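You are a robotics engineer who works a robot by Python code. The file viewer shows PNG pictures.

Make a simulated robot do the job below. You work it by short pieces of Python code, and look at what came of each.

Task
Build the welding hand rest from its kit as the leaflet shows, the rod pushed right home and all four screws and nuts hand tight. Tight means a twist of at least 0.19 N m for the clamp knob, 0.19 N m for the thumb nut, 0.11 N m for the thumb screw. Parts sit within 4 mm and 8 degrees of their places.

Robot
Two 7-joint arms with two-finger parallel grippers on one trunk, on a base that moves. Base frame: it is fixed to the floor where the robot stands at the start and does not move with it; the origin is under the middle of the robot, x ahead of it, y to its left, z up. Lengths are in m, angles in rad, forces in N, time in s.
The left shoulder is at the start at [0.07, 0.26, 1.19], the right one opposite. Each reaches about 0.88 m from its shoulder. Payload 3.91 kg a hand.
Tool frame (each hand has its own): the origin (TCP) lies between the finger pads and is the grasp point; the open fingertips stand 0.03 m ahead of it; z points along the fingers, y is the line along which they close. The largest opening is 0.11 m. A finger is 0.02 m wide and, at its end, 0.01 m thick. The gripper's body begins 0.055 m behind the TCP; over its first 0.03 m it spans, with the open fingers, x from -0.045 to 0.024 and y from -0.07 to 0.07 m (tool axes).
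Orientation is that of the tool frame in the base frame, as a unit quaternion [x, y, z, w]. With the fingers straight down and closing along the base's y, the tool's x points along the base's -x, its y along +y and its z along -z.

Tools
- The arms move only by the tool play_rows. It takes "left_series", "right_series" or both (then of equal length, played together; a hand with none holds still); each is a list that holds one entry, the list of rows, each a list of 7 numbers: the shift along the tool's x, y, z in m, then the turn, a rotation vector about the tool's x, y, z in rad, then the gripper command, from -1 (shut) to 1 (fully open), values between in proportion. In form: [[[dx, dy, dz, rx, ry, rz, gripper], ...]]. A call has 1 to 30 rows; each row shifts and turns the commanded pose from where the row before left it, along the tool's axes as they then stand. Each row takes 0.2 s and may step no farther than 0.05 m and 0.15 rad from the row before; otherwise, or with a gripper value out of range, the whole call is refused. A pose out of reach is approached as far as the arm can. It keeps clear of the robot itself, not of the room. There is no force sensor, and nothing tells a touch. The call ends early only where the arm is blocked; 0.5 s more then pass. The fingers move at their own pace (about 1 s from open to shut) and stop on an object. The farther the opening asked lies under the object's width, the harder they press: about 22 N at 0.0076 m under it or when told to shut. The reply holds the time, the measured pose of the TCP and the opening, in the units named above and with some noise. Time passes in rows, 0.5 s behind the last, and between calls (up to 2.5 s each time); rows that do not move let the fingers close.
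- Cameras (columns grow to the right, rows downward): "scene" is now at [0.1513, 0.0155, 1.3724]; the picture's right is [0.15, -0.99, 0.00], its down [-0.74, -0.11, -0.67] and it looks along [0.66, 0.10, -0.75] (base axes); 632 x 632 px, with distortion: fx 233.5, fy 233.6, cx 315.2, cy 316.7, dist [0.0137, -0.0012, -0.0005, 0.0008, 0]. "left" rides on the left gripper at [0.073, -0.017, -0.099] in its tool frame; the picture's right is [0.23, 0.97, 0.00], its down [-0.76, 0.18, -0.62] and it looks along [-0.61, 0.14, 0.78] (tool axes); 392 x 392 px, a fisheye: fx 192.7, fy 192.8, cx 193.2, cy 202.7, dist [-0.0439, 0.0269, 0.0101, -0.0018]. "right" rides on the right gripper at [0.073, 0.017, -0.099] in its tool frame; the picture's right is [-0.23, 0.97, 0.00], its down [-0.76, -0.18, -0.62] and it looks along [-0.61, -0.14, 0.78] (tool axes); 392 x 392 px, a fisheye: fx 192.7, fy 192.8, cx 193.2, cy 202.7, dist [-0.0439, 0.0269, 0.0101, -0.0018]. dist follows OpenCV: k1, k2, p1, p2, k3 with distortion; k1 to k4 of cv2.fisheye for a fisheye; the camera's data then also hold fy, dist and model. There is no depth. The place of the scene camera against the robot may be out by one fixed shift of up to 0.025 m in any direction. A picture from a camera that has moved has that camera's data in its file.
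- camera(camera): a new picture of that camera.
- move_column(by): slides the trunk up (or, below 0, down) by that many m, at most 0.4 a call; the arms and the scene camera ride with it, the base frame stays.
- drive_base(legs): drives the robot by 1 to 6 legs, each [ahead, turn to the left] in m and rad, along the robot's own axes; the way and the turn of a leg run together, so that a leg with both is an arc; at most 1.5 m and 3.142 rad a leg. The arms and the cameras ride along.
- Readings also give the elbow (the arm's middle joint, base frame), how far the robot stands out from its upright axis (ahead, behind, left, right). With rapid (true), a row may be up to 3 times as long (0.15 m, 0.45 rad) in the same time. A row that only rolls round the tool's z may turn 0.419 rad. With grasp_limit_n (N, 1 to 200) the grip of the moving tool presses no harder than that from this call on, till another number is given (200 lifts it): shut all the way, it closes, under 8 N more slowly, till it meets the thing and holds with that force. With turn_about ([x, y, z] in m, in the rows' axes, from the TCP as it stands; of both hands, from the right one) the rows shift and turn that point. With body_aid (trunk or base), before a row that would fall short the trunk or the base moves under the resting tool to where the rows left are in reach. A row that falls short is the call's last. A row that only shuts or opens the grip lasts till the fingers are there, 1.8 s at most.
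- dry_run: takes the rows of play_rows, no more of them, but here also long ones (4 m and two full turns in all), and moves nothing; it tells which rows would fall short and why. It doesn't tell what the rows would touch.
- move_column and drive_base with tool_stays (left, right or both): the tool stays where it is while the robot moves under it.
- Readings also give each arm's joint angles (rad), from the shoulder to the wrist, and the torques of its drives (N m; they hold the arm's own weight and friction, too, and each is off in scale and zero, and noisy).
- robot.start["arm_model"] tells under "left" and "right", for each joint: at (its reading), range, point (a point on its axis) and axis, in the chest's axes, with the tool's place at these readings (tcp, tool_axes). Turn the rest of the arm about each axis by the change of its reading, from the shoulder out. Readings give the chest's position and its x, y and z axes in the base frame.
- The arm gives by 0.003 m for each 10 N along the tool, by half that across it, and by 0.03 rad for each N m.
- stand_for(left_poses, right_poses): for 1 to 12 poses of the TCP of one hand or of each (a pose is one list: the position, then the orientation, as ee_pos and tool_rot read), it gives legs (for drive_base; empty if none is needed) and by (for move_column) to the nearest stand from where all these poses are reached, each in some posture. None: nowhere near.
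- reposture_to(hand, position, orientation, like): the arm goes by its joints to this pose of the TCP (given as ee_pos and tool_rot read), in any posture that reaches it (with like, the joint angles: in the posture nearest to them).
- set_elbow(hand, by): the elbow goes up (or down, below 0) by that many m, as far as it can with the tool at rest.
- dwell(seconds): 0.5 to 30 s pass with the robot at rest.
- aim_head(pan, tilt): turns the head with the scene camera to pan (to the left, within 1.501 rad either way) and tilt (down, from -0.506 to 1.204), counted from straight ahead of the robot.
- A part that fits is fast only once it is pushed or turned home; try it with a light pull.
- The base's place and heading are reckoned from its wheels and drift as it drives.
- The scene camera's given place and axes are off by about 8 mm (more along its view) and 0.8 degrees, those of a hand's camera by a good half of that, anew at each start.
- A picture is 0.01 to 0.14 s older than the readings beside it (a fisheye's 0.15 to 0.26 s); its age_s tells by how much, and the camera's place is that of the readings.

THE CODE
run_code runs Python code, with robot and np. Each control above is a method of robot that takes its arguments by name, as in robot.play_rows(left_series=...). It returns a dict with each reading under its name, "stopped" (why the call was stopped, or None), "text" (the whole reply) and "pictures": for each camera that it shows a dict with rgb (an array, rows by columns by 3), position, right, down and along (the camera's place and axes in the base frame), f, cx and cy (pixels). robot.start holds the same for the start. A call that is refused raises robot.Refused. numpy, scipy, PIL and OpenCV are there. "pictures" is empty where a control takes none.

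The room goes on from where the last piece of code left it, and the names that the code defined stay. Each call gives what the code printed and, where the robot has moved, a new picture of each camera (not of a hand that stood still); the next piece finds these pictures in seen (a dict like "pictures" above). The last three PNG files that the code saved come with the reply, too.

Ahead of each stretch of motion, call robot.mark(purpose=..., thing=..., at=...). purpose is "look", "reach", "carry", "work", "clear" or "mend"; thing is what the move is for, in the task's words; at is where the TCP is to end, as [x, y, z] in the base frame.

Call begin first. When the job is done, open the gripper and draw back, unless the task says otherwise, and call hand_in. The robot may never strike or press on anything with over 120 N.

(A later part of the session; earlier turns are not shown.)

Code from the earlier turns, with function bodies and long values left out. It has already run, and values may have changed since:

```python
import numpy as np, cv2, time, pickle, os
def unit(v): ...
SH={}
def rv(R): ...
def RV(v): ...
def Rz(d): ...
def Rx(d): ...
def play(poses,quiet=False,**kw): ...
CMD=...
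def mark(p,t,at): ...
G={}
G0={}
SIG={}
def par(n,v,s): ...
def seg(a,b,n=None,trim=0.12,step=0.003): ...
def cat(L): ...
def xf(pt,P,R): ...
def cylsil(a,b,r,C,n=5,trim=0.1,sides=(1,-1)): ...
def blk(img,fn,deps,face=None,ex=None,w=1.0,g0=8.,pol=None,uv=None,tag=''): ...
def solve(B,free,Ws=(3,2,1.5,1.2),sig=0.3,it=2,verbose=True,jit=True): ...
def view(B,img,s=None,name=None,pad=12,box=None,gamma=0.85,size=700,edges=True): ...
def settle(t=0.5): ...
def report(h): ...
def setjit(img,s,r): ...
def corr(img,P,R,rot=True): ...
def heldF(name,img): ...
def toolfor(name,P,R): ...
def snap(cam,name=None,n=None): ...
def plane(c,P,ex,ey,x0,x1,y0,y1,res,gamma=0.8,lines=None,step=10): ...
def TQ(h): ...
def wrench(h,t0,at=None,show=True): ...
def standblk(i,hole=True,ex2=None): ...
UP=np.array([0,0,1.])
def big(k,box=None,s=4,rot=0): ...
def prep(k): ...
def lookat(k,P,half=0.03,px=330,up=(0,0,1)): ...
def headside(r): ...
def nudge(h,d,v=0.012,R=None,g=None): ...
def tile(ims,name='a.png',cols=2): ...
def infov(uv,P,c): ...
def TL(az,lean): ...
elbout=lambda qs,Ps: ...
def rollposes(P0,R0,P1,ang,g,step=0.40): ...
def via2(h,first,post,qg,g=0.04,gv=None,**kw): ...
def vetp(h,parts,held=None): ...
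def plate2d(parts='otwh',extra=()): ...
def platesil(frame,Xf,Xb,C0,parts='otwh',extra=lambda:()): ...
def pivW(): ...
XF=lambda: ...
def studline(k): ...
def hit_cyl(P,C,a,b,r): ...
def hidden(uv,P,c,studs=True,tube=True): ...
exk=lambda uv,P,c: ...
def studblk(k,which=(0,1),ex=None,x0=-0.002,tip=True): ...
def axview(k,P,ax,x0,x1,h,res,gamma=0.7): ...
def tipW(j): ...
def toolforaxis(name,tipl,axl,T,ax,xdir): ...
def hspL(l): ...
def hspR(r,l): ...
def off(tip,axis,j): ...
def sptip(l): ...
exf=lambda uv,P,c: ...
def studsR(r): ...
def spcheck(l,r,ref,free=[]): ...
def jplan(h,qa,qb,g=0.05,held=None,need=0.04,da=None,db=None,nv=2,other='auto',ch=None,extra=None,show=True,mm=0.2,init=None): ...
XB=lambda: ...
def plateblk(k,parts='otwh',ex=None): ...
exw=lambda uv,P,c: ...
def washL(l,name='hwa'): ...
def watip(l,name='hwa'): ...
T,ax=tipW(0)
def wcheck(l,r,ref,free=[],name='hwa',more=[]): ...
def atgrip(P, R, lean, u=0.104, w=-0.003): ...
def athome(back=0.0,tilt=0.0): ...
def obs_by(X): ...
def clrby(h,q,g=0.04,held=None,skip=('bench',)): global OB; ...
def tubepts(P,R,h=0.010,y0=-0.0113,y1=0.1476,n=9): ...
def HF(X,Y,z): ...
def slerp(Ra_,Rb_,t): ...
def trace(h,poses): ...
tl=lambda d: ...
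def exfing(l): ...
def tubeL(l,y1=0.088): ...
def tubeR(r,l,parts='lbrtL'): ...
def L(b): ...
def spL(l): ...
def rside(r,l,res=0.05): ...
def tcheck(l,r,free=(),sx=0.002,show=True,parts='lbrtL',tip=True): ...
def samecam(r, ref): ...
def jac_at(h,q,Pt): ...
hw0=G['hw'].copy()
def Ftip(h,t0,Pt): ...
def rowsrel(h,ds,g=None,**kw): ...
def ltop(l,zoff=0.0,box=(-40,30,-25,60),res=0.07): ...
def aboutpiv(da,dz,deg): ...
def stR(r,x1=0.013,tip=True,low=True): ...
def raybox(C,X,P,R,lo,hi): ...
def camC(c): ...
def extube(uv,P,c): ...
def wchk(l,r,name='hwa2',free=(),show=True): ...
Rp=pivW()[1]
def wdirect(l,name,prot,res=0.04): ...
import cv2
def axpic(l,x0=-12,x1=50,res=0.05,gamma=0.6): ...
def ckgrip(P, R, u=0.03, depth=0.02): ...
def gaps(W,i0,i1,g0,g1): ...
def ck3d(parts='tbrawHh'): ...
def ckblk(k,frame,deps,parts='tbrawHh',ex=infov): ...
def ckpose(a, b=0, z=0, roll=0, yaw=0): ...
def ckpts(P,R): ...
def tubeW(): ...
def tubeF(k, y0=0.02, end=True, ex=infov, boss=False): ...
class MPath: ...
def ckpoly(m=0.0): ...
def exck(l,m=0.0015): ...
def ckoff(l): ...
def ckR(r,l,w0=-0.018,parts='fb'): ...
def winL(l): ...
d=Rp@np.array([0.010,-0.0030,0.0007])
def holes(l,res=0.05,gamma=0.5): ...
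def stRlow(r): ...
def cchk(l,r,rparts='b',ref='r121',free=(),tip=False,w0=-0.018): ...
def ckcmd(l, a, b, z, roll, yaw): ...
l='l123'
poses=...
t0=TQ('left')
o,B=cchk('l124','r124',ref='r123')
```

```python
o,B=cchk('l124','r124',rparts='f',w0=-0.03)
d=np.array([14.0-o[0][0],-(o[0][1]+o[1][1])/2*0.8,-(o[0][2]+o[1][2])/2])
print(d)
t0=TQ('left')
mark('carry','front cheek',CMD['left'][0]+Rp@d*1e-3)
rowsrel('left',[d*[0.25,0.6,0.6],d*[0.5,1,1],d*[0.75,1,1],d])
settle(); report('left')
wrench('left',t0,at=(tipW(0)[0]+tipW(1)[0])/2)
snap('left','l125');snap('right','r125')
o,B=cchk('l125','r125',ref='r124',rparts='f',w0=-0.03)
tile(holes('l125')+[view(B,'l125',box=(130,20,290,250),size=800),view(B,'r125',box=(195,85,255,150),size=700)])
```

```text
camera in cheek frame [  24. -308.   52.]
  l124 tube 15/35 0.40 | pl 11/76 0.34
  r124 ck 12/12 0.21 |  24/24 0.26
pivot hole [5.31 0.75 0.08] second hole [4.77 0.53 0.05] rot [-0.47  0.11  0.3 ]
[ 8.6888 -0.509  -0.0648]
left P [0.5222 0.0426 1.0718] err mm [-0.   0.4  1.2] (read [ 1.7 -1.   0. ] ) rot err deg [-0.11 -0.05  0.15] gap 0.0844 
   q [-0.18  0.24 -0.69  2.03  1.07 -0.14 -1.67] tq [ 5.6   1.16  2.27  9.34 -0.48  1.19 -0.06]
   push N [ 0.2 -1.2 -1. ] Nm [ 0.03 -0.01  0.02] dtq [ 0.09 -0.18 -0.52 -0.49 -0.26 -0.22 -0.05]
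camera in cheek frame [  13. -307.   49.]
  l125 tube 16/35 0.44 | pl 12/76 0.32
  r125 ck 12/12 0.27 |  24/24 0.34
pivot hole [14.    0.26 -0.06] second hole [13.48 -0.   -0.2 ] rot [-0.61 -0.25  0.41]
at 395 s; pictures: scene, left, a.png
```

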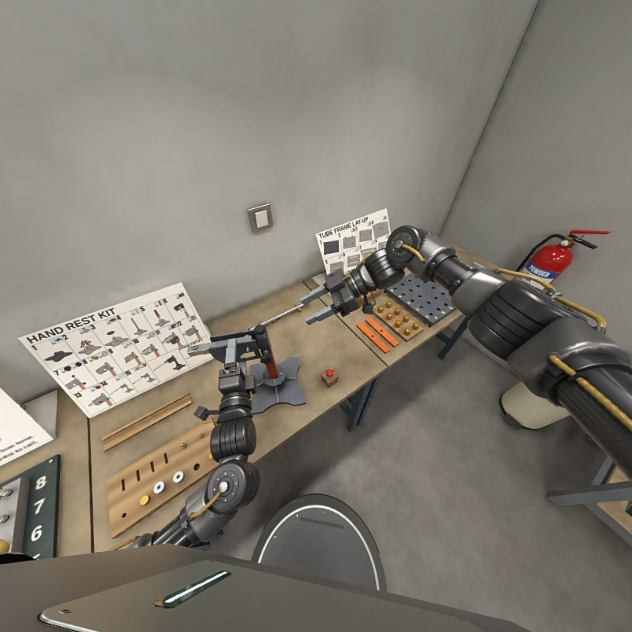

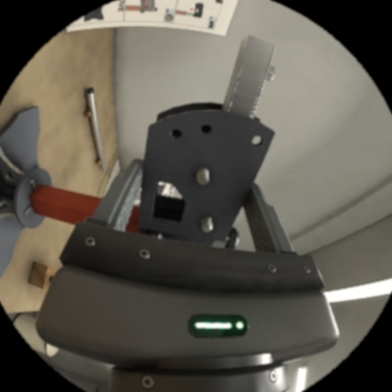

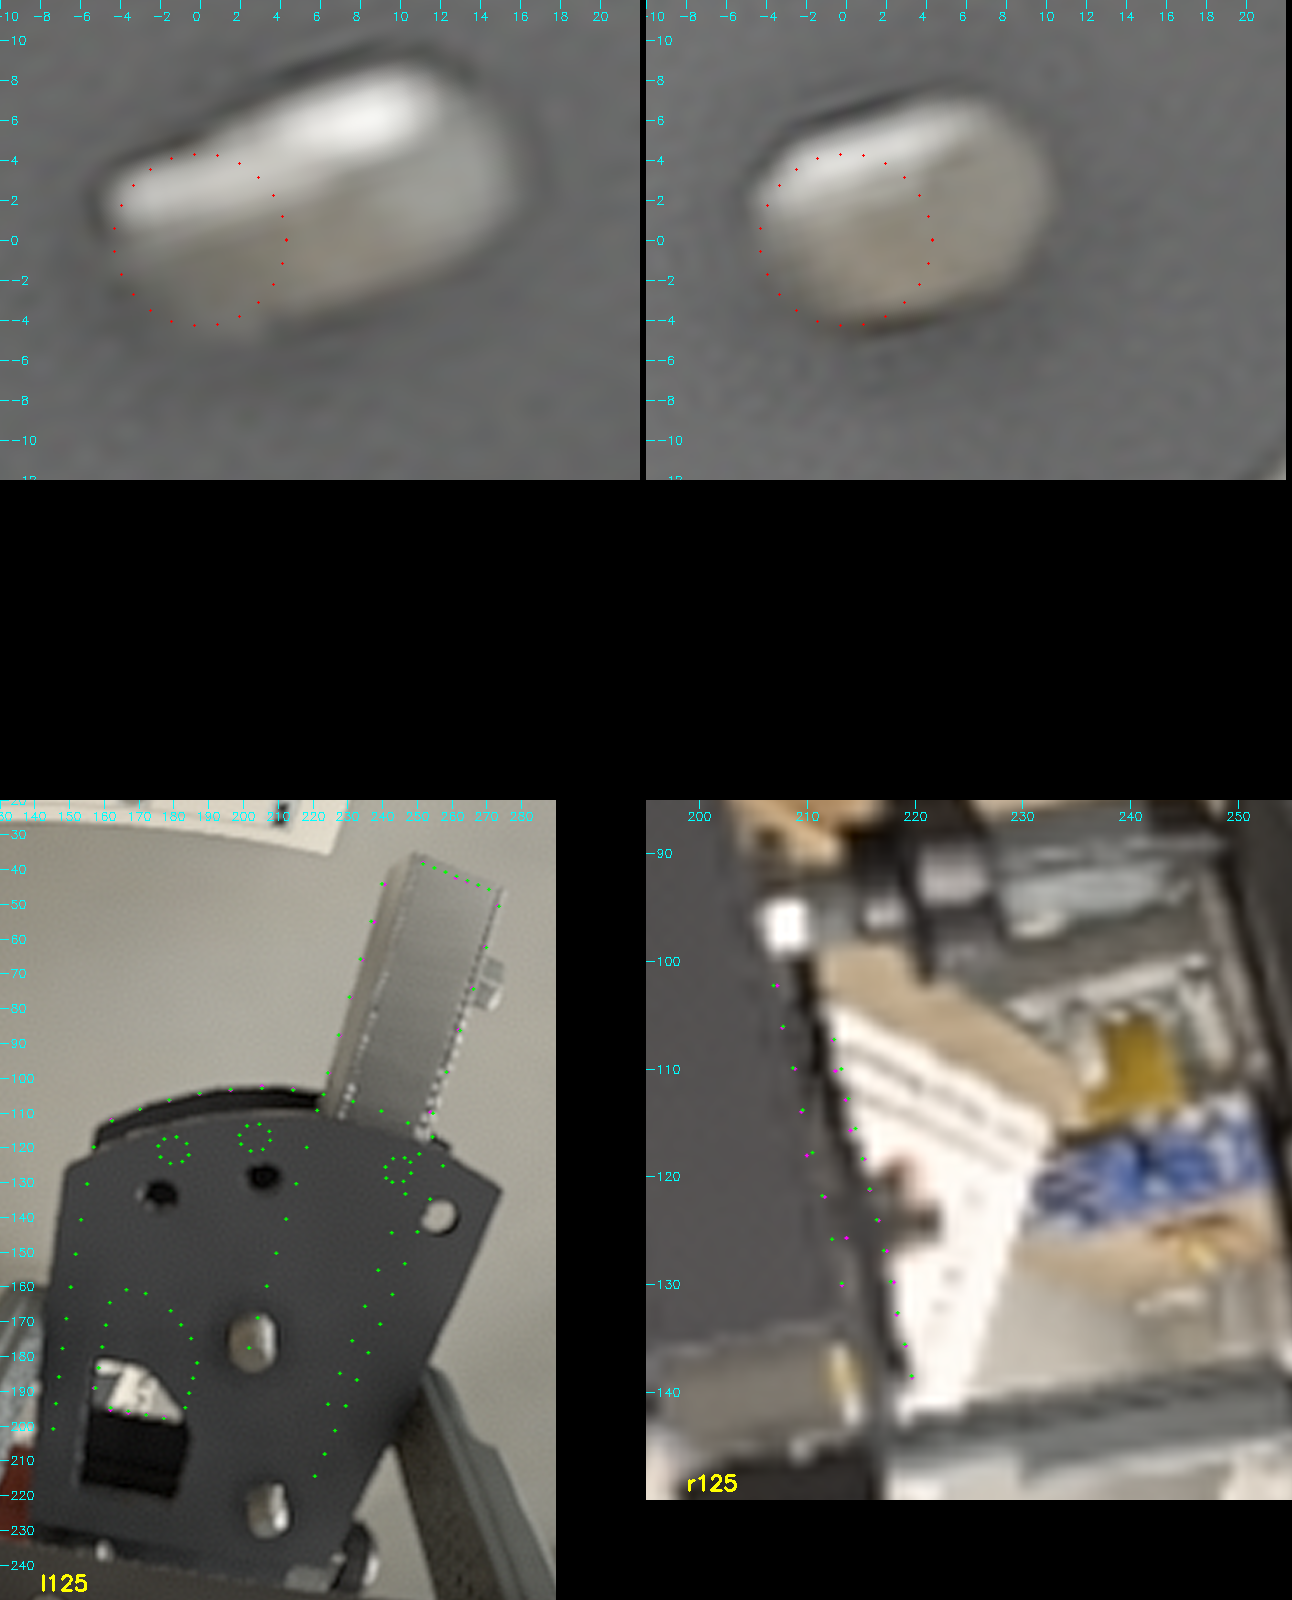

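```python
t0=TQ('left')
mark('carry','front cheek',CMD['left'][0]+Rp@[0.0065,-0.0002,0])
rowsrel('left',[(1.5,-0.2,0),(3,-0.2,0),(4.3,-0.2,0),(5.5,-0.2,0),(6.5,-0.2,0)])
settle(); report('left')
wrench('left',t0,at=(tipW(0)[0]+tipW(1)[0])/2)
snap('left','l126');snap('right','r126')
def cchk(l,r,rparts='f',ref='r121',free=(),w0=-0.03):
    setjit(l,0.003,0.002)
    if 'j_'+r not in G: samecam(r,ref)
    ex=exck(l)
    hs=L(headside(r))
    B=[tubeF(l,ex=ex)]+L(plateblk(l,ex=lambda uv,P,c: ex(uv,P,c)|extube(uv,P,c)))+[ckR(r,l,parts=rparts,w0=w0),tipsR(r)]
    solve(B,list(free))
    return ckoff(l),B
def tipsR(r):
    def fn(c):
        t,a=tipW(0); Rp=pivW()[1]; C=camC(c)
        E=cylsil(t+a*0.002,t+a*0.006,0.0031,C,n=3); up=E[0][:,2]>np.mean(E[0][:,2])
        return cat([(E[0][up],E[1][up]),seg(t+a*0.0004-Rp[:,2]*0.001,t+a*0.0004+Rp[:,2]*0.001,n=4,trim=0)])
    return blk(r,fn,('hw','st0'),tag='st')
o,B=cchk('l125','r125')
o,B=cchk('l126','r126',ref='r125')
tile(holes('l125')+holes('l126')+[lookat('r125',tipW(0)[0]+ax*0.008,0.02,640),lookat('r126',tipW(0)[0]+ax*0.008,0.02,640)])
```

```text
left P [0.5272 0.0438 1.0707] err mm [-1.5  2.5  0. ] (read [-1.3 -0.3 -0.9] ) rot err deg [-0.   -0.19  0.34] gap 0.0844 
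   q [-0.17  0.24 -0.68  2.02  1.07 -0.15 -1.66] tq [ 8.63  1.56  3.82  9.27 -0.59  1.15 -0.03]
   push N [ 8.2 -1.6  0.3] Nm [-0.03  0.01  0.01] dtq [ 3.03  0.4   1.55 -0.07 -0.11 -0.04  0.03]
camera in cheek frame [  15. -307.   52.]
  l125 tube 16/35 0.43 | pl 12/76 0.33
  r125 ck 12/12 0.24 | st 7/7 0.08
pivot hole [14.06  0.24 -0.07] second hole [13.53 -0.03 -0.22] rot [-0.62 -0.24  0.41]
camera in cheek frame [   9. -310.   53.]
  l126 tube 19/35 0.36 | pl 12/76 0.25
  r126 ck 12/12 0.28 | st 7/7 0.42
pivot hole [17.04  0.94 -0.16] second hole [16.43  0.67 -0.31] rot [-0.61 -0.3   0.55]
at 397 s; pictures: scene, left, a.png
```

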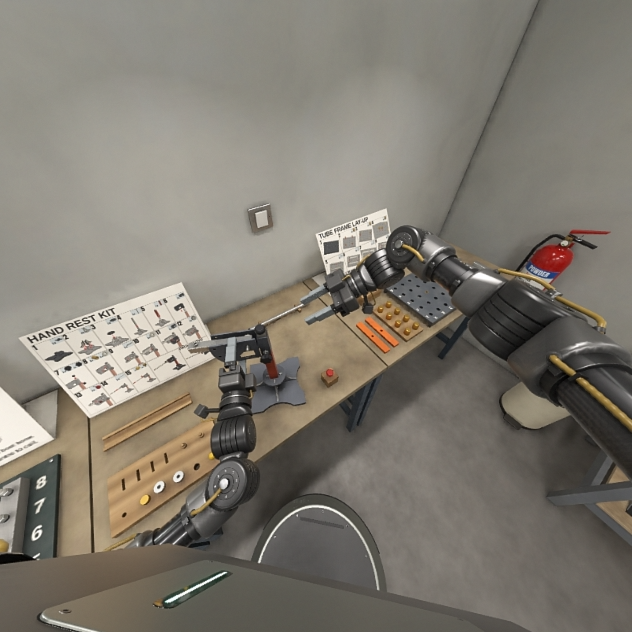

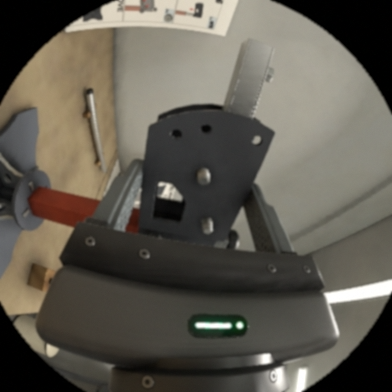

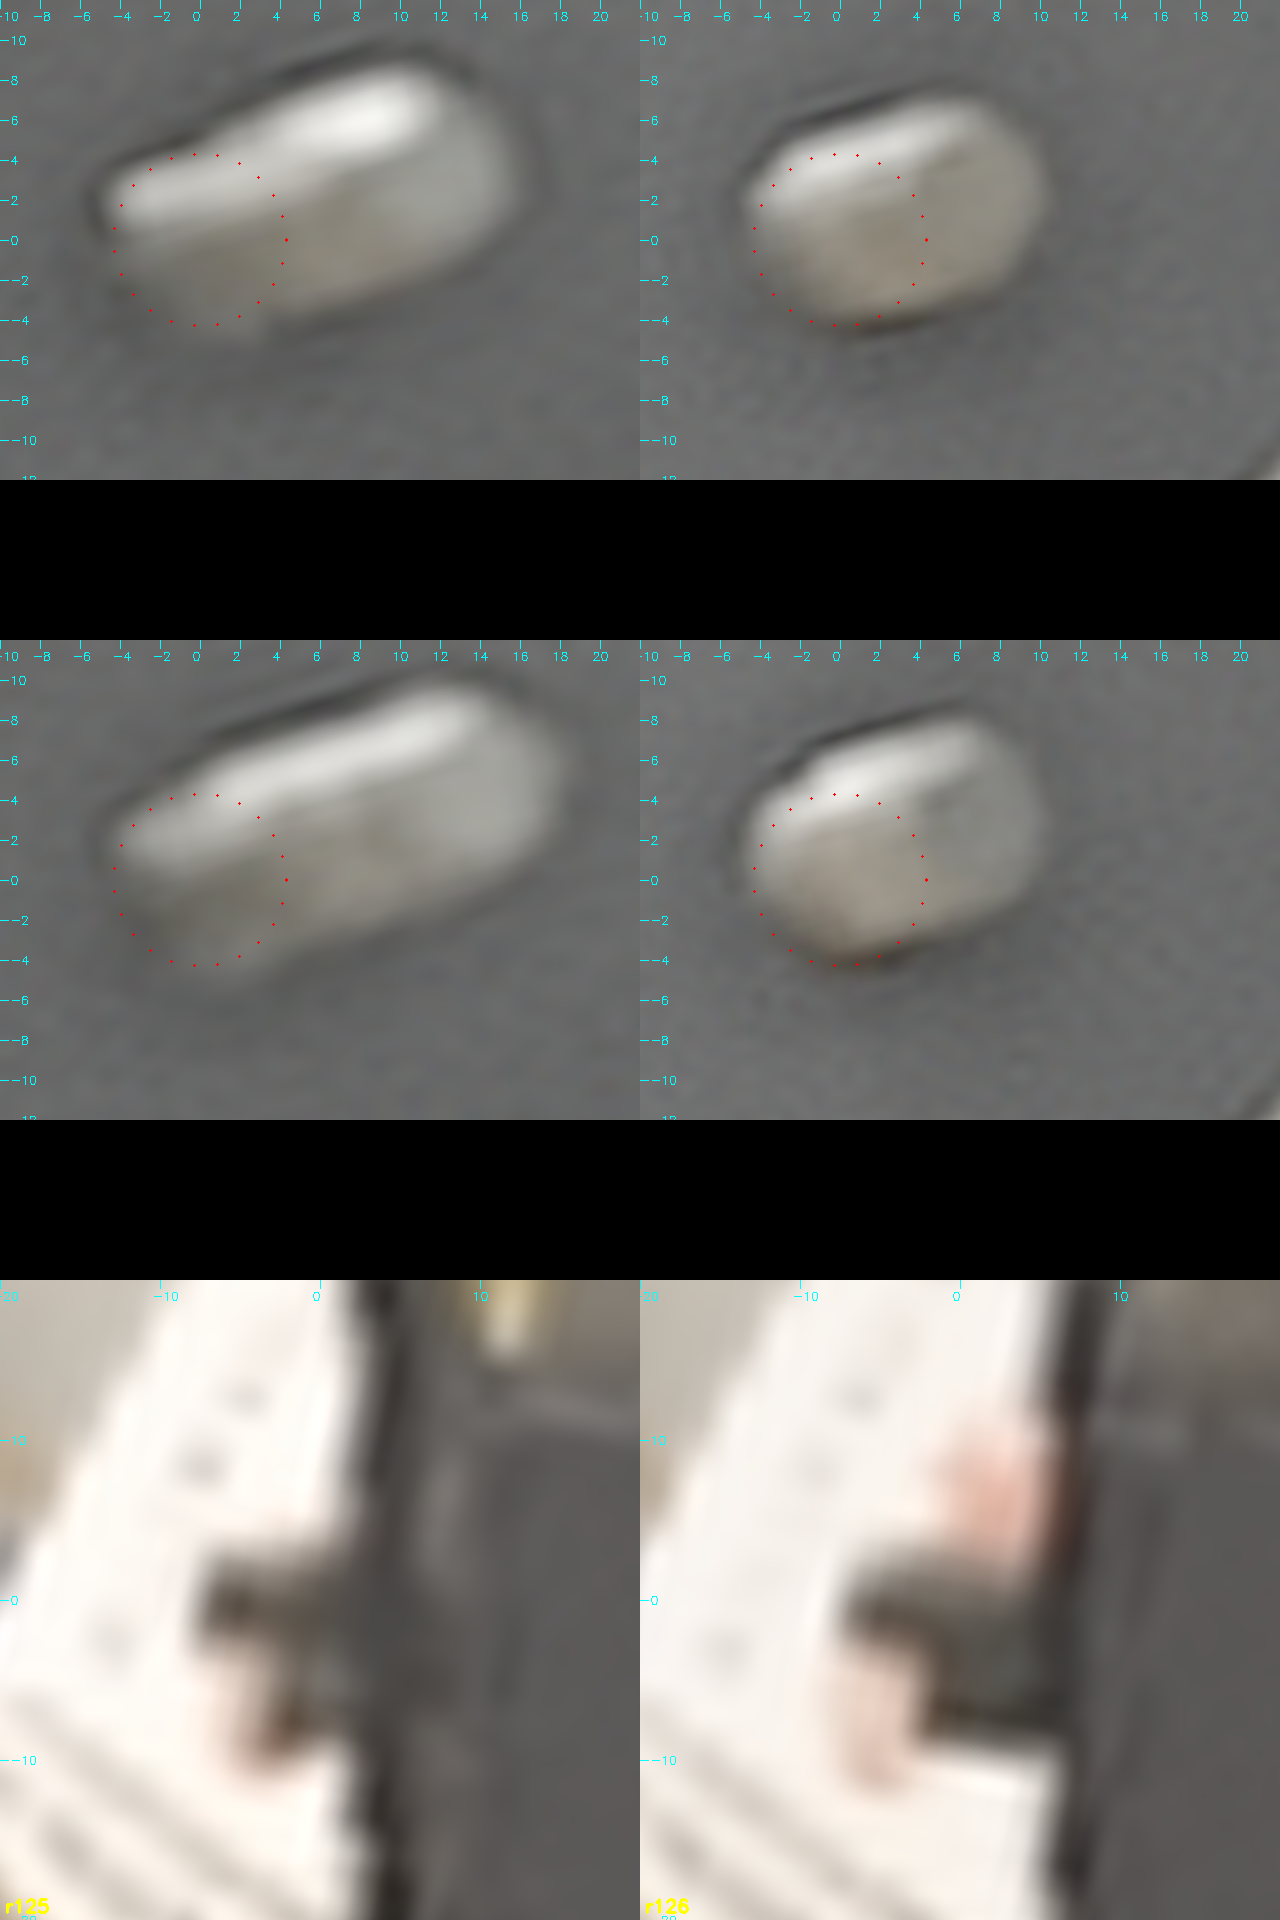

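```python
def tipfit(l,p0=(12,12)):
    # stud tips in the held cheek's frame, from their outlines
    res=[]
    for j in (0,1):
        nm='tf%d_%s'%(j,l); par(nm,np.array([0,0,p0[j]*1e-3]),np.array([0.0006,0.0008,0.004]))
    return res
ims=[big('r125',(110,0,260,170),5),big('r126',(110,0,260,170),5),big('l125',(0,20,290,280),3),big('l126',(0,20,290,280),3)]
def flow(k1,k2,box):
    A=cv2.cvtColor(SH[k1]['rgb'],cv2.COLOR_RGB2GRAY).astype(np.float32); B_=cv2.cvtColor(SH[k2]['rgb'],cv2.COLOR_RGB2GRAY).astype(np.float32)
    x0,y0,x1,y1=box; M=np.eye(2,3,dtype=np.float32); M[:,2]=[x0,y0]
    try:
        cc,M=cv2.findTransformECC(A[y0:y1,x0:x1],B_,M,cv2.MOTION_TRANSLATION,(3,100,1e-5),None,1)
        return np.round(M[:,2]-[x0,y0],2),round(cc,3)
    except Exception as e: return None
for nm,box in (('cap',(188,145,222,168)),('head/post',(172,72,206,98)),('collar',(155,5,200,38)),('base corner',(130,15,160,45)),('knob',(219,80,230,100)),('leaflet',(120,75,160,110))):
    print(nm,flow('r125','r126',box),flow('r121','r125',box),flow('r110','r111',box))
tile(ims)
```

```text
cap (array([-1.02, -0.14]), 0.98) (array([-0.03,  0.26]), 0.949) (array([-0.73, -0.03]), 0.988)
head/post (array([-0.62, -0.26]), 0.992) (array([-0.13, -0.06]), 0.997) (array([-0.51, -0.1 ]), 0.994)
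collar (array([-0.55, -0.08]), 0.986) (array([-0.05, -0.03]), 0.988) (array([-0.37,  0.07]), 0.992)
base corner (array([-0.32, -0.02]), 0.989) (array([-0.03, -0.06]), 0.998) (array([-0.2 ,  0.01]), 0.994)
knob (array([-0.69,  0.08]), 0.986) (array([-0.17, -0.04]), 0.95) (array([-0.52,  0.21]), 0.971)
leaflet (array([-0.25, -0.15]), 0.994) (array([-0.02,  0.01]), 0.999) (array([-0.13, -0.08]), 0.997)
at 397 s; pictures: a.png
```

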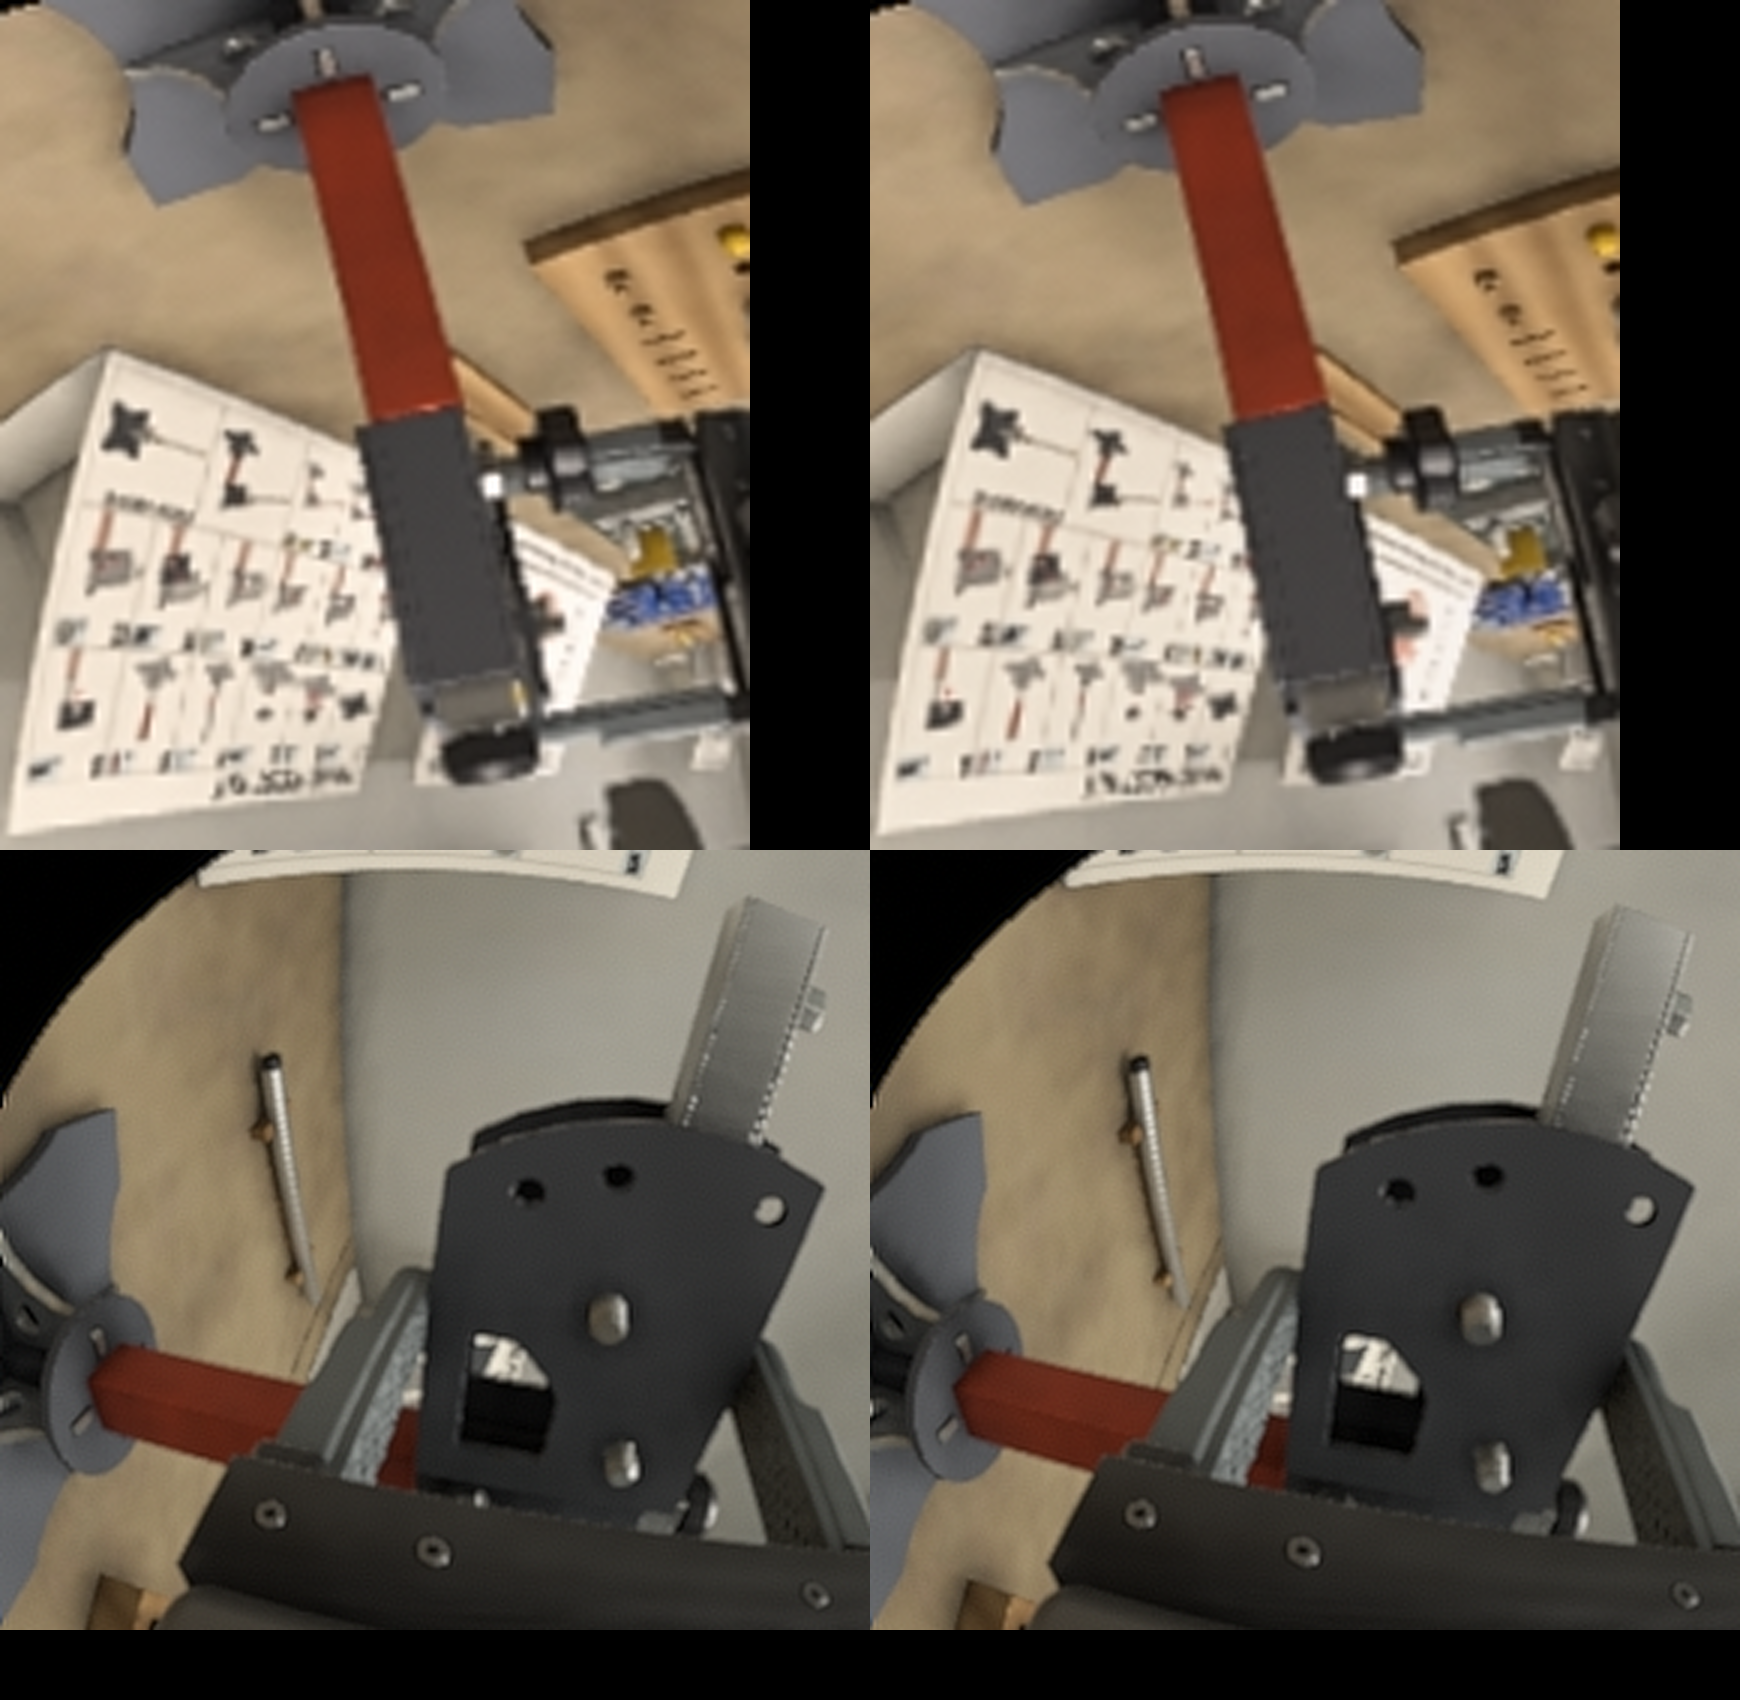

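```python
par('stL',np.array([0.0039,0.0003,0.0026]),np.array([0.0004,0.0001,0.0006]))
def studsL(l,x1=0.008):
    def fn(c):
        C=camC(c); r,ch,rt=G['stL']; E=[]
        for j in (0,1):
            t,a=tipW(j)
            E.append(cylsil(t+a*0.002,t+a*x1,r,C,n=5))
            e1=unit((t-C)-a*((t-C)@a)); e2=np.cross(a,e1); th=np.radians(np.linspace(-40,40,7))
            E.append((t+a*ch+rt*(np.outer(np.cos(th),e1)+np.outer(np.sin(th),e2)),np.outer(-np.sin(th),e1)+np.outer(np.cos(th),e2)))
        return cat(E)
    return blk(l,fn,('hw','st0','st1','stL'),tag='studs',g0=5.0)
def arcL(l):
    ex=exck(l,0.001)
    def fn(c):
        o=G['pO']; W_=G['pW']; th=np.radians(np.linspace(-36,-10,12)); A=lambda *v: np.array(v,float); R_=o[3]; X0=0.0132
        E=[(np.c_[0*th+X0+0.001,R_*np.cos(th),R_*np.sin(th)],np.c_[0*th,-np.sin(th),np.cos(th)]),seg(A(X0+0.0026,W_[0],W_[2]),A(X0+0.0026,W_[0],W_[3]),n=8,trim=0.1)]
        return xf(cat(E),*pivW())
    return blk(l,fn,('hw',),ex=ex,tag='arc')
def cchk2(l,r,ref,free=(),sr=0.03):
    setjit(l,0.004,sr)
    if 'j_'+r not in G: samecam(r,ref)
    ex=exck(l)
    B=[tubeF(l,ex=ex),studsL(l)]+L(plateblk(l,ex=lambda uv,P,c: ex(uv,P,c)|extube(uv,P,c)))
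    solve(B,list(free))
    return ckoff(l),B
setjit('l125',0.003,0.002)
l='l125'; ex=exck(l)
B=[tubeF(l,ex=ex),studsL(l)]+L(plateblk(l,ex=lambda uv,P,c: ex(uv,P,c)|extube(uv,P,c)))+[ckR('r125',l,parts='f',w0=-0.03),tipsR('r125')]
solve(B,['stL']); ckoff(l)
o,B1=cchk2('l125','r125','r124')
o,B2=cchk2('l126','r126','r125')
tile([view(B1,'l125',box=(180,155,230,240),size=900),view(B2,'l126',box=(180,155,230,240),size=900),view(B2,'l126',box=(140,20,290,240),size=900)],cols=3)
```

```text
camera in cheek frame [  15. -307.   54.]
stL        [4.54 0.27 3.79] +- [0.06 0.1  0.18]
  l125 tube 15/35 0.50 | studs 34/34 0.19 | pl 12/76 0.32
  r125 ck 12/12 0.23 | st 7/7 0.07
pivot hole [14.22  0.26 -0.08] second hole [13.71 -0.02 -0.27] rot [-0.67 -0.27  0.39]
  l125 tube 16/35 0.79 | studs 34/34 0.18 | pl 11/76 0.33
pivot hole [14.49  0.06 -0.01] second hole [14.01 -0.24 -0.24] rot [-0.71 -0.18  0.33]
  l126 tube 18/35 0.19 | studs 34/34 0.25 | pl 11/76 0.26
pivot hole [16.72  0.27 -0.02] second hole [14.8  -0.24 -0.74] rot [-1.34 -0.99  2.48]
at 397 s; pictures: a.png
```

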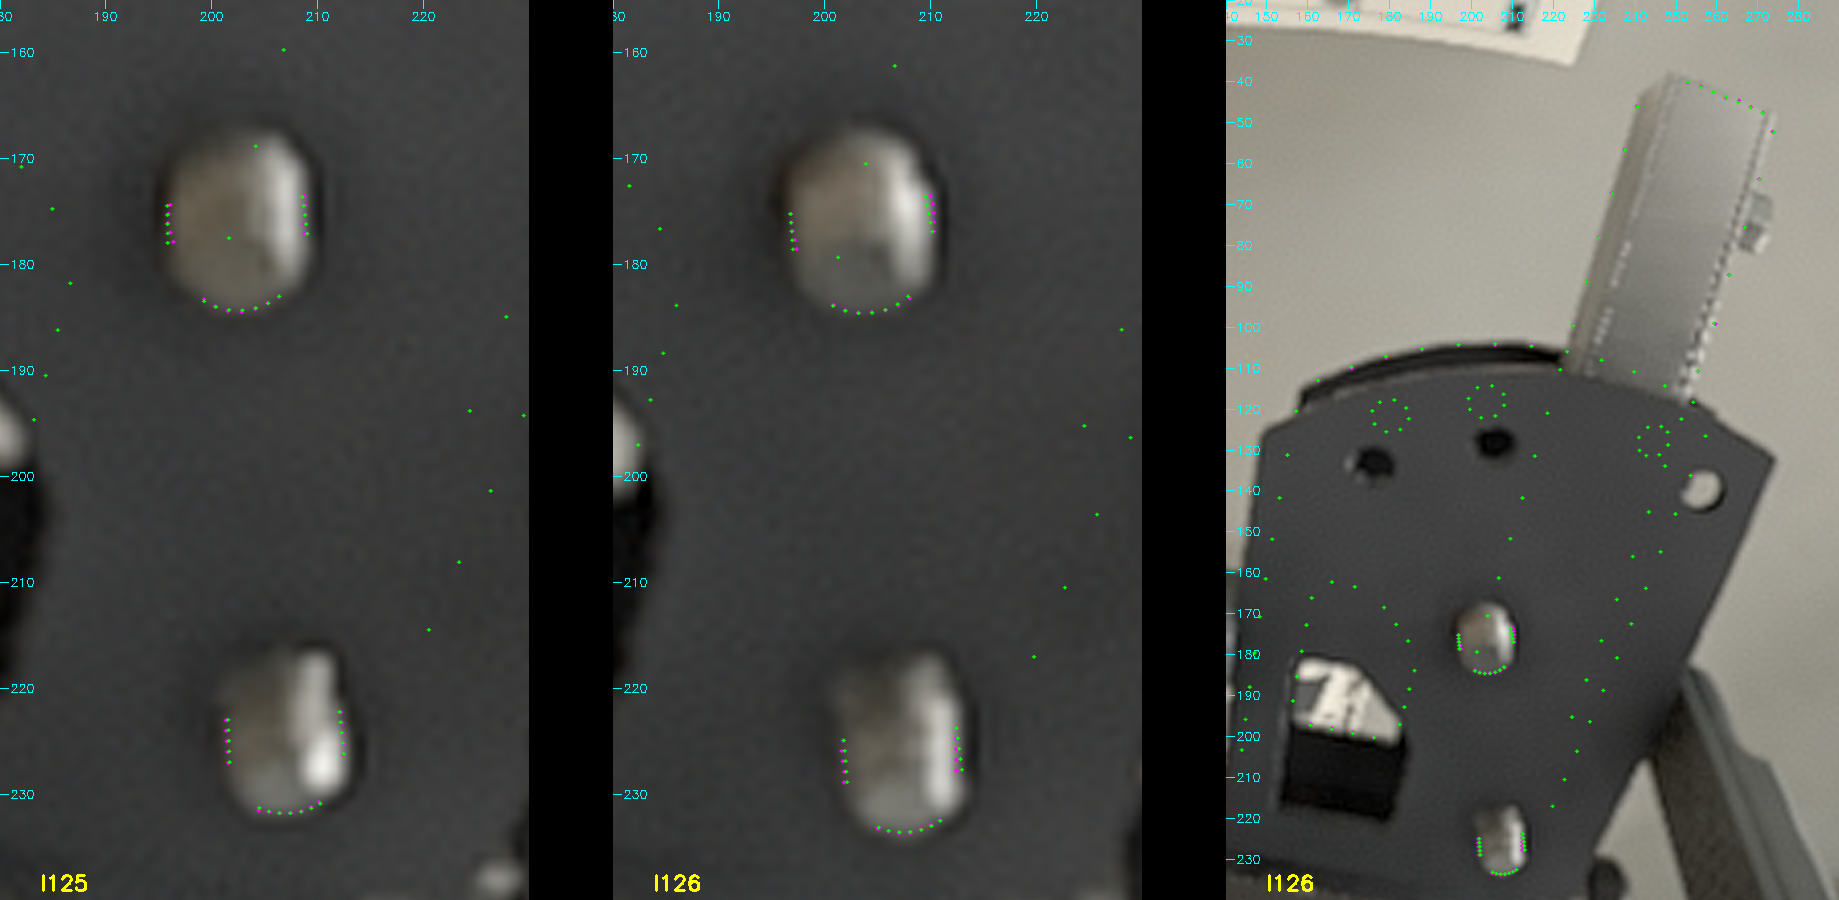

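```python
def axpic(l,j=0,x0=-6,x1=52,res=0.05,gamma=0.7,h=10):
    prep(l); t,a=tipW(j); C=camC(SH[l]); v=t+a*0.02-C; n=unit(np.cross(a,v)); n=n*np.sign(n[2]) if abs(n[2])>0.6 else n
    return plane(SH[l],t,a,n,x0,x1,-h,h,res,gamma=gamma,step=2)
tile([axpic('l97',1),axpic('l97',0),axpic('l98',1),axpic('l98',0),axpic('l99',1),axpic('l99',0)],cols=2)
```

```text
at 397 s; pictures: a.png
```

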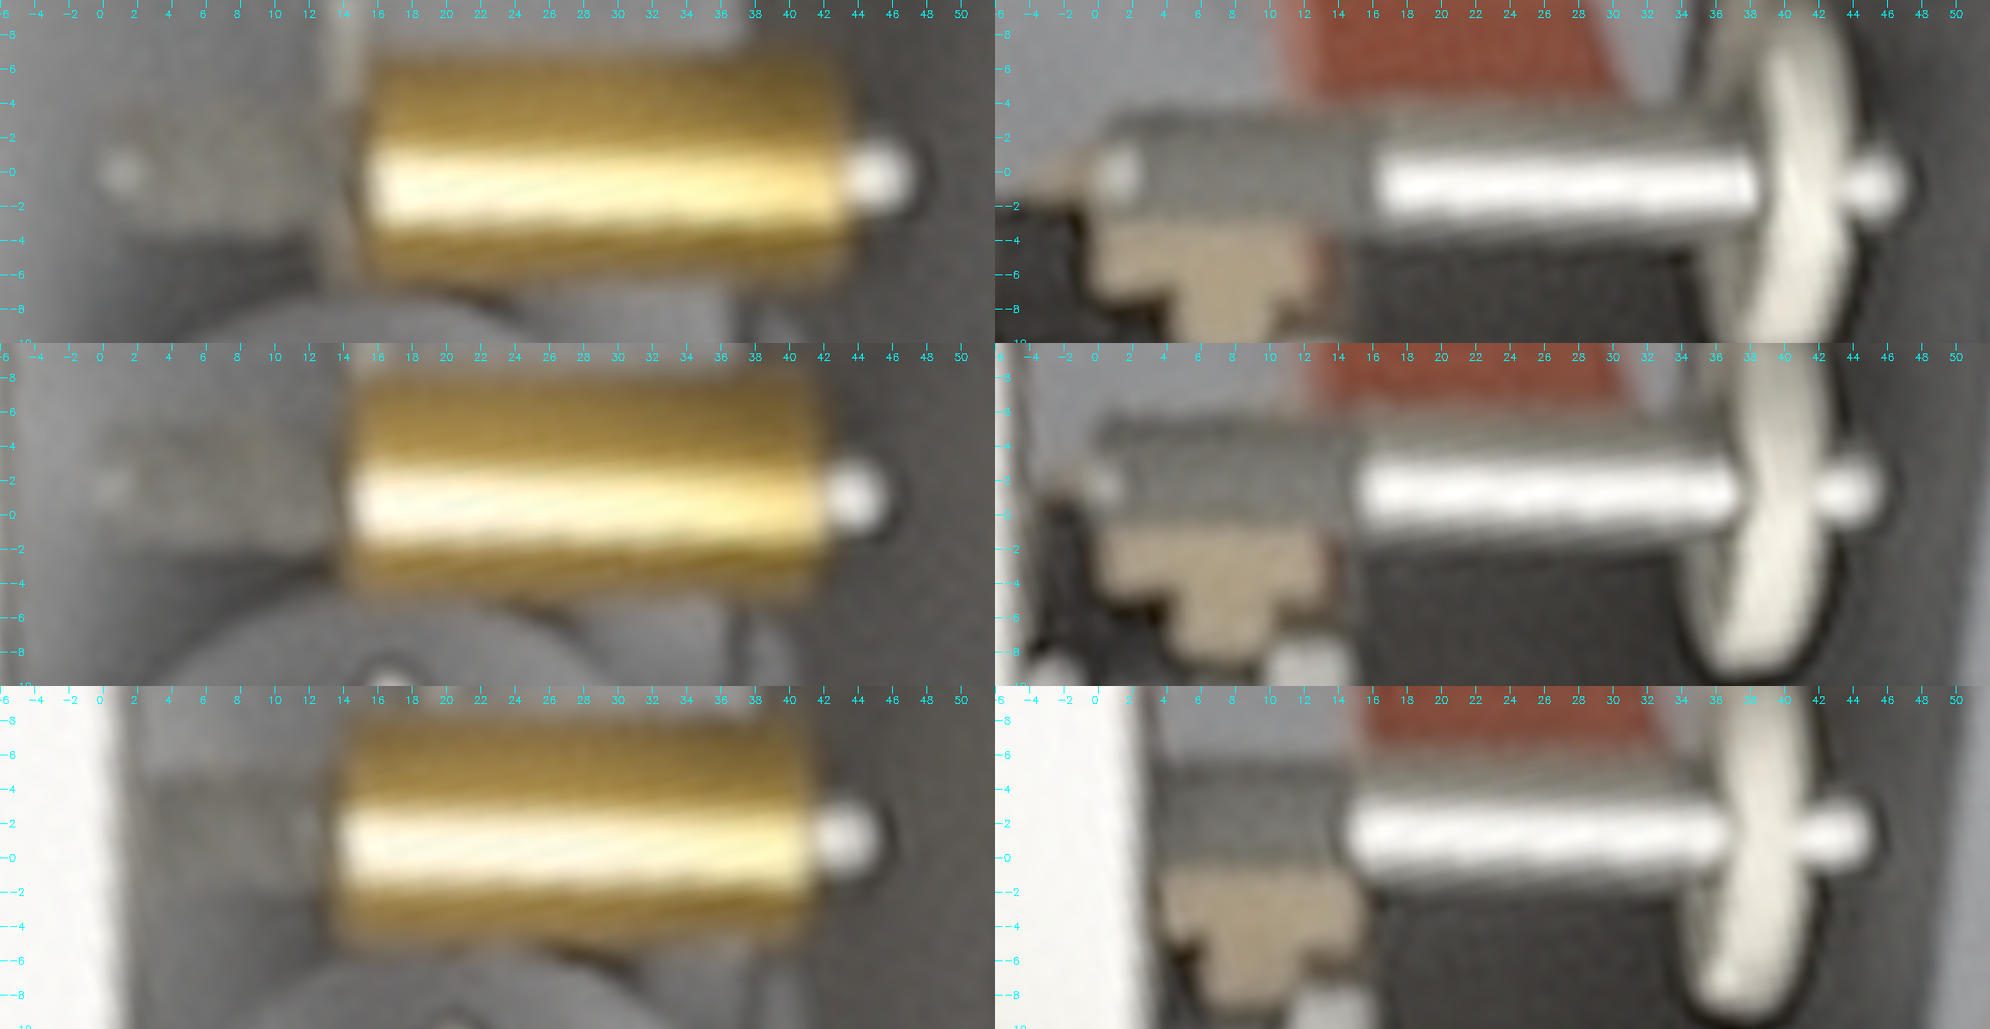

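```python
def rowsabout(h,Pq,steps,**kw):
    P,R,g=CMD[h]; out=[]
    for s in steps:
        d=np.array(s[:3])*1e-3; Rr=RV(Rp@np.radians(np.array(list(s[3:])+[0]*(6-len(s)),float)))
        out.append((Pq+Rr@(P-Pq)+Rp@d,Rr@R,g))
    return play({h:out},quiet=True,**kw)
Pq=CMD['left'][0]+CMD['left'][1]@(G['hck'][:3]+np.array([0.0448,-0.0162,0.002]))
mark('carry','front cheek',CMD['left'][0]+Rp@[-0.0015,-0.0003,-0.0001])
rowsabout('left',Pq,[(-2,0,0,0.2),(-4.2,-0.3,0,0.6),(-3.4,-0.4,0,0.6),(-2.6,-0.4,0,0.6),(-2.2,-0.7,-0.15,0.6),(-2.0,-0.4,-0.4,0.6),(-1.8,0.0,-0.15,0.6),(-1.6,-0.3,0.2,0.6),(-1.5,-0.35,-0.05,0.6)])
settle(); report('left')
wrench('left',t0,at=(tipW(0)[0]+tipW(1)[0])/2)
snap('left','l127');snap('right','r127')
o,B=cchk2('l127','r127','r126')
tile(holes('l127')+[lookat('r126',tipW(0)[0]+ax*0.008,0.02,640),lookat('r127',tipW(0)[0]+ax*0.008,0.02,640)])
```

```text
left P [0.527  0.0423 1.0701] err mm [-0.1  1.3 -0.4] (read [-0.1 -0.3 -0.6] ) rot err deg [-0.32 -0.02 -0.03] gap 0.0844 
   q [-0.17  0.24 -0.68  2.03  1.06 -0.15 -1.67] tq [ 7.51  1.32  3.14  9.76 -0.54  1.39 -0.06]
   push N [ 3.9 -0.7  1.3] Nm [0.01 0.01 0.01] dtq [ 1.91  0.16  0.87  0.42 -0.06  0.2   0.  ]
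  l127 tube 18/35 0.36 | studs 30/34 0.57 | pl 13/76 0.30
pivot hole [16.18  0.7  -0.5 ] second hole [15.76  0.5  -0.47] rot [-0.37 -0.58  0.4 ]
at 399 s; pictures: scene, a.png
```

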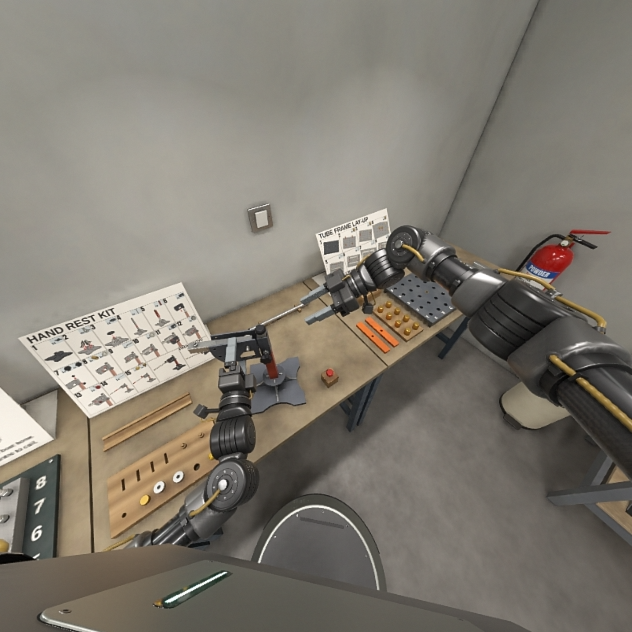

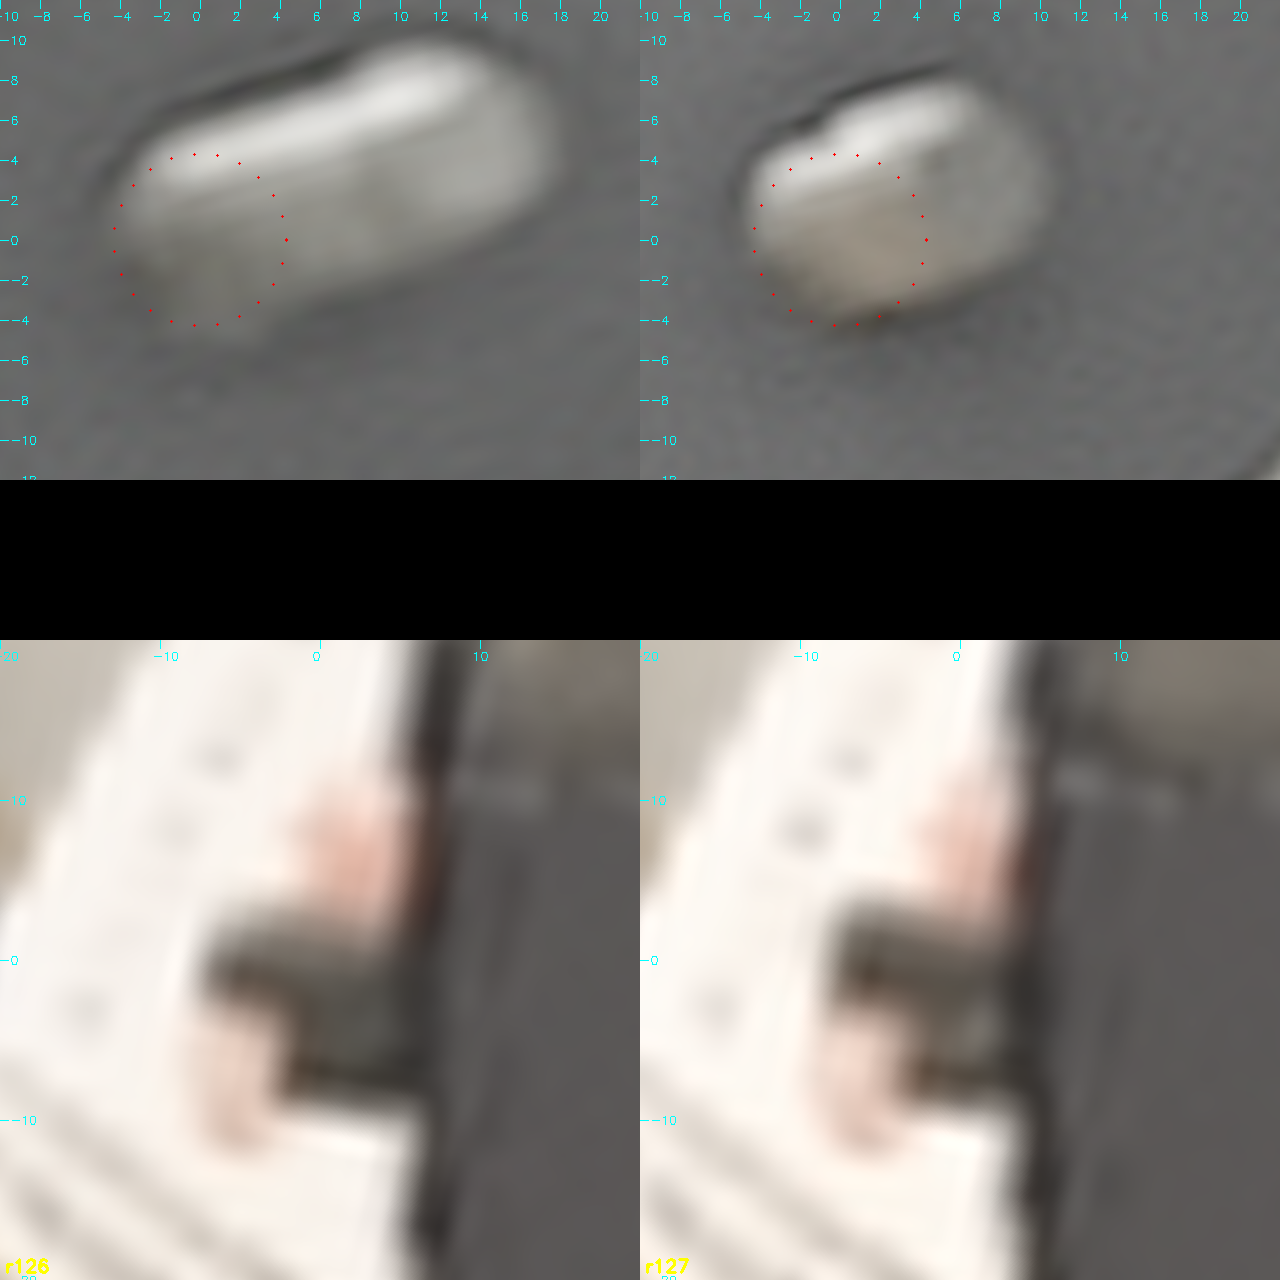

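```python
def tips2R(r):
    def fn(c):
        Rp=pivW()[1]; C=camC(c); out=[]
        t,a=tipW(0)
        E=cylsil(t+a*0.002,t+a*0.006,0.0031,C,n=3); up=E[0][:,2]>np.mean(E[0][:,2])
        out+=[(E[0][up],E[1][up]),seg(t+a*0.0004-Rp[:,2]*0.001,t+a*0.0004+Rp[:,2]*0.001,n=4,trim=0)]
        return cat(out)
    return blk(r,fn,('hw','st0'),tag='st')
HWS={}
def cchk3(l,r,ref,start=None,verbose=False):
    global SIG
    setjit(l,0.0015,0.002); 
    if 'j_'+r not in G: samecam(r,ref)
    setjit(r,0.002,0.002)
    s0=SIG['hw'].copy(); g0=G0['hw'].copy()
    G0['hw']=hw0.copy(); G['hw']=(hw0 if start is None else start).copy(); SIG['hw']=np.array([0.0015,0.0015,0.0005,0.01,0.006,0.03])
    tubeF(l); G['j_'+l][3:]=0
    ex=exck(l)
    B=[tubeF(l,ex=ex),studsL(l),arcL(l),ckR(r,l,parts='f',w0=-0.03),tips2R(r)]+standblk(r,hole=False)+standblk(l,hole=False)
    solve(B,['hw'],verbose=verbose)
    print(l,'head',np.round((G['hw']-hw0)*1000,1)); o=ckoff(l); HWS[l]=G['hw'].copy()
    return o,B
o,B=cchk3('l125','r125','r124',verbose=True)
o,B2=cchk3('l126','r126','r125',start=hw0+[0.001,0,0,0.008,0,-0.03],verbose=True)
o,B3=cchk3('l127','r127','r126',start=hw0+[0.001,0,0,0.004,0,-0.015],verbose=True)
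tile([view(B3,'l127',box=(180,155,230,240),size=900),view(B3,'l127',box=(140,20,290,240),size=900),view(B3,'r127',box=(200,100,240,145),size=700)],cols=3)
```

```text
camera in cheek frame [  15. -307.   55.]
hw         [ 555.78  -32.28 1025.33  -14.58    1.87    4.26] +- [0.35 0.36 0.3  2.17 3.51 2.71]
  l125 tube 19/35 0.82 | studs 34/34 0.20 | arc 20/20 0.40 | plate 13/56 0.22 | collar 15/28 0.22
  r125 ck 12/12 0.27 | st 7/7 0.21 | plate 21/56 0.15 | collar 23/28 0.29
l125 head [ 0.5  0.  -0.   0.8 -1.5  5.3]
pivot hole [14.89 -0.34  0.06] second hole [14.6  -0.61 -0.11] rot [-0.64 -0.12  0.07]
camera in cheek frame [  14. -303.   57.]
hw         [ 555.43  -30.28 1026.01  -10.89    9.4   -65.75] +- [0.5  0.51 0.36 2.86 4.27 3.73]
  l126 tube 14/35 0.46 | studs 27/34 0.67 | arc 10/20 0.31 | plate 10/56 0.40 | collar 4/28 0.64
  r126 ck 10/12 0.79 | st 7/7 0.62 | plate 22/56 0.32 | collar 22/28 0.24
l126 head [  0.1   2.    0.7   4.5   6.  -64.7]
pivot hole [13.39 -4.75 -2.66] second hole [10.19 -5.15 -2.92] rot [-0.72 -1.06  4.14]
camera in cheek frame [  13. -307.   58.]
hw         [ 555.2   -32.17 1025.05   -5.98    7.57  -33.48] +- [0.36 0.37 0.3  2.12 3.39 2.76]
  l127 tube 19/35 0.30 | studs 34/34 0.34 | arc 20/20 0.30 | plate 12/56 0.21 | collar 14/28 0.22
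  r127 ck 12/12 0.26 | st 7/7 0.26 | plate 21/56 0.15 | collar 24/28 0.23
l127 head [ -0.1   0.1  -0.3   9.4   4.2 -32.4]
pivot hole [16.65 -0.19 -0.35] second hole [14.98 -0.52 -0.62] rot [-0.76 -0.37  1.93]
at 399 s; pictures: a.png
```

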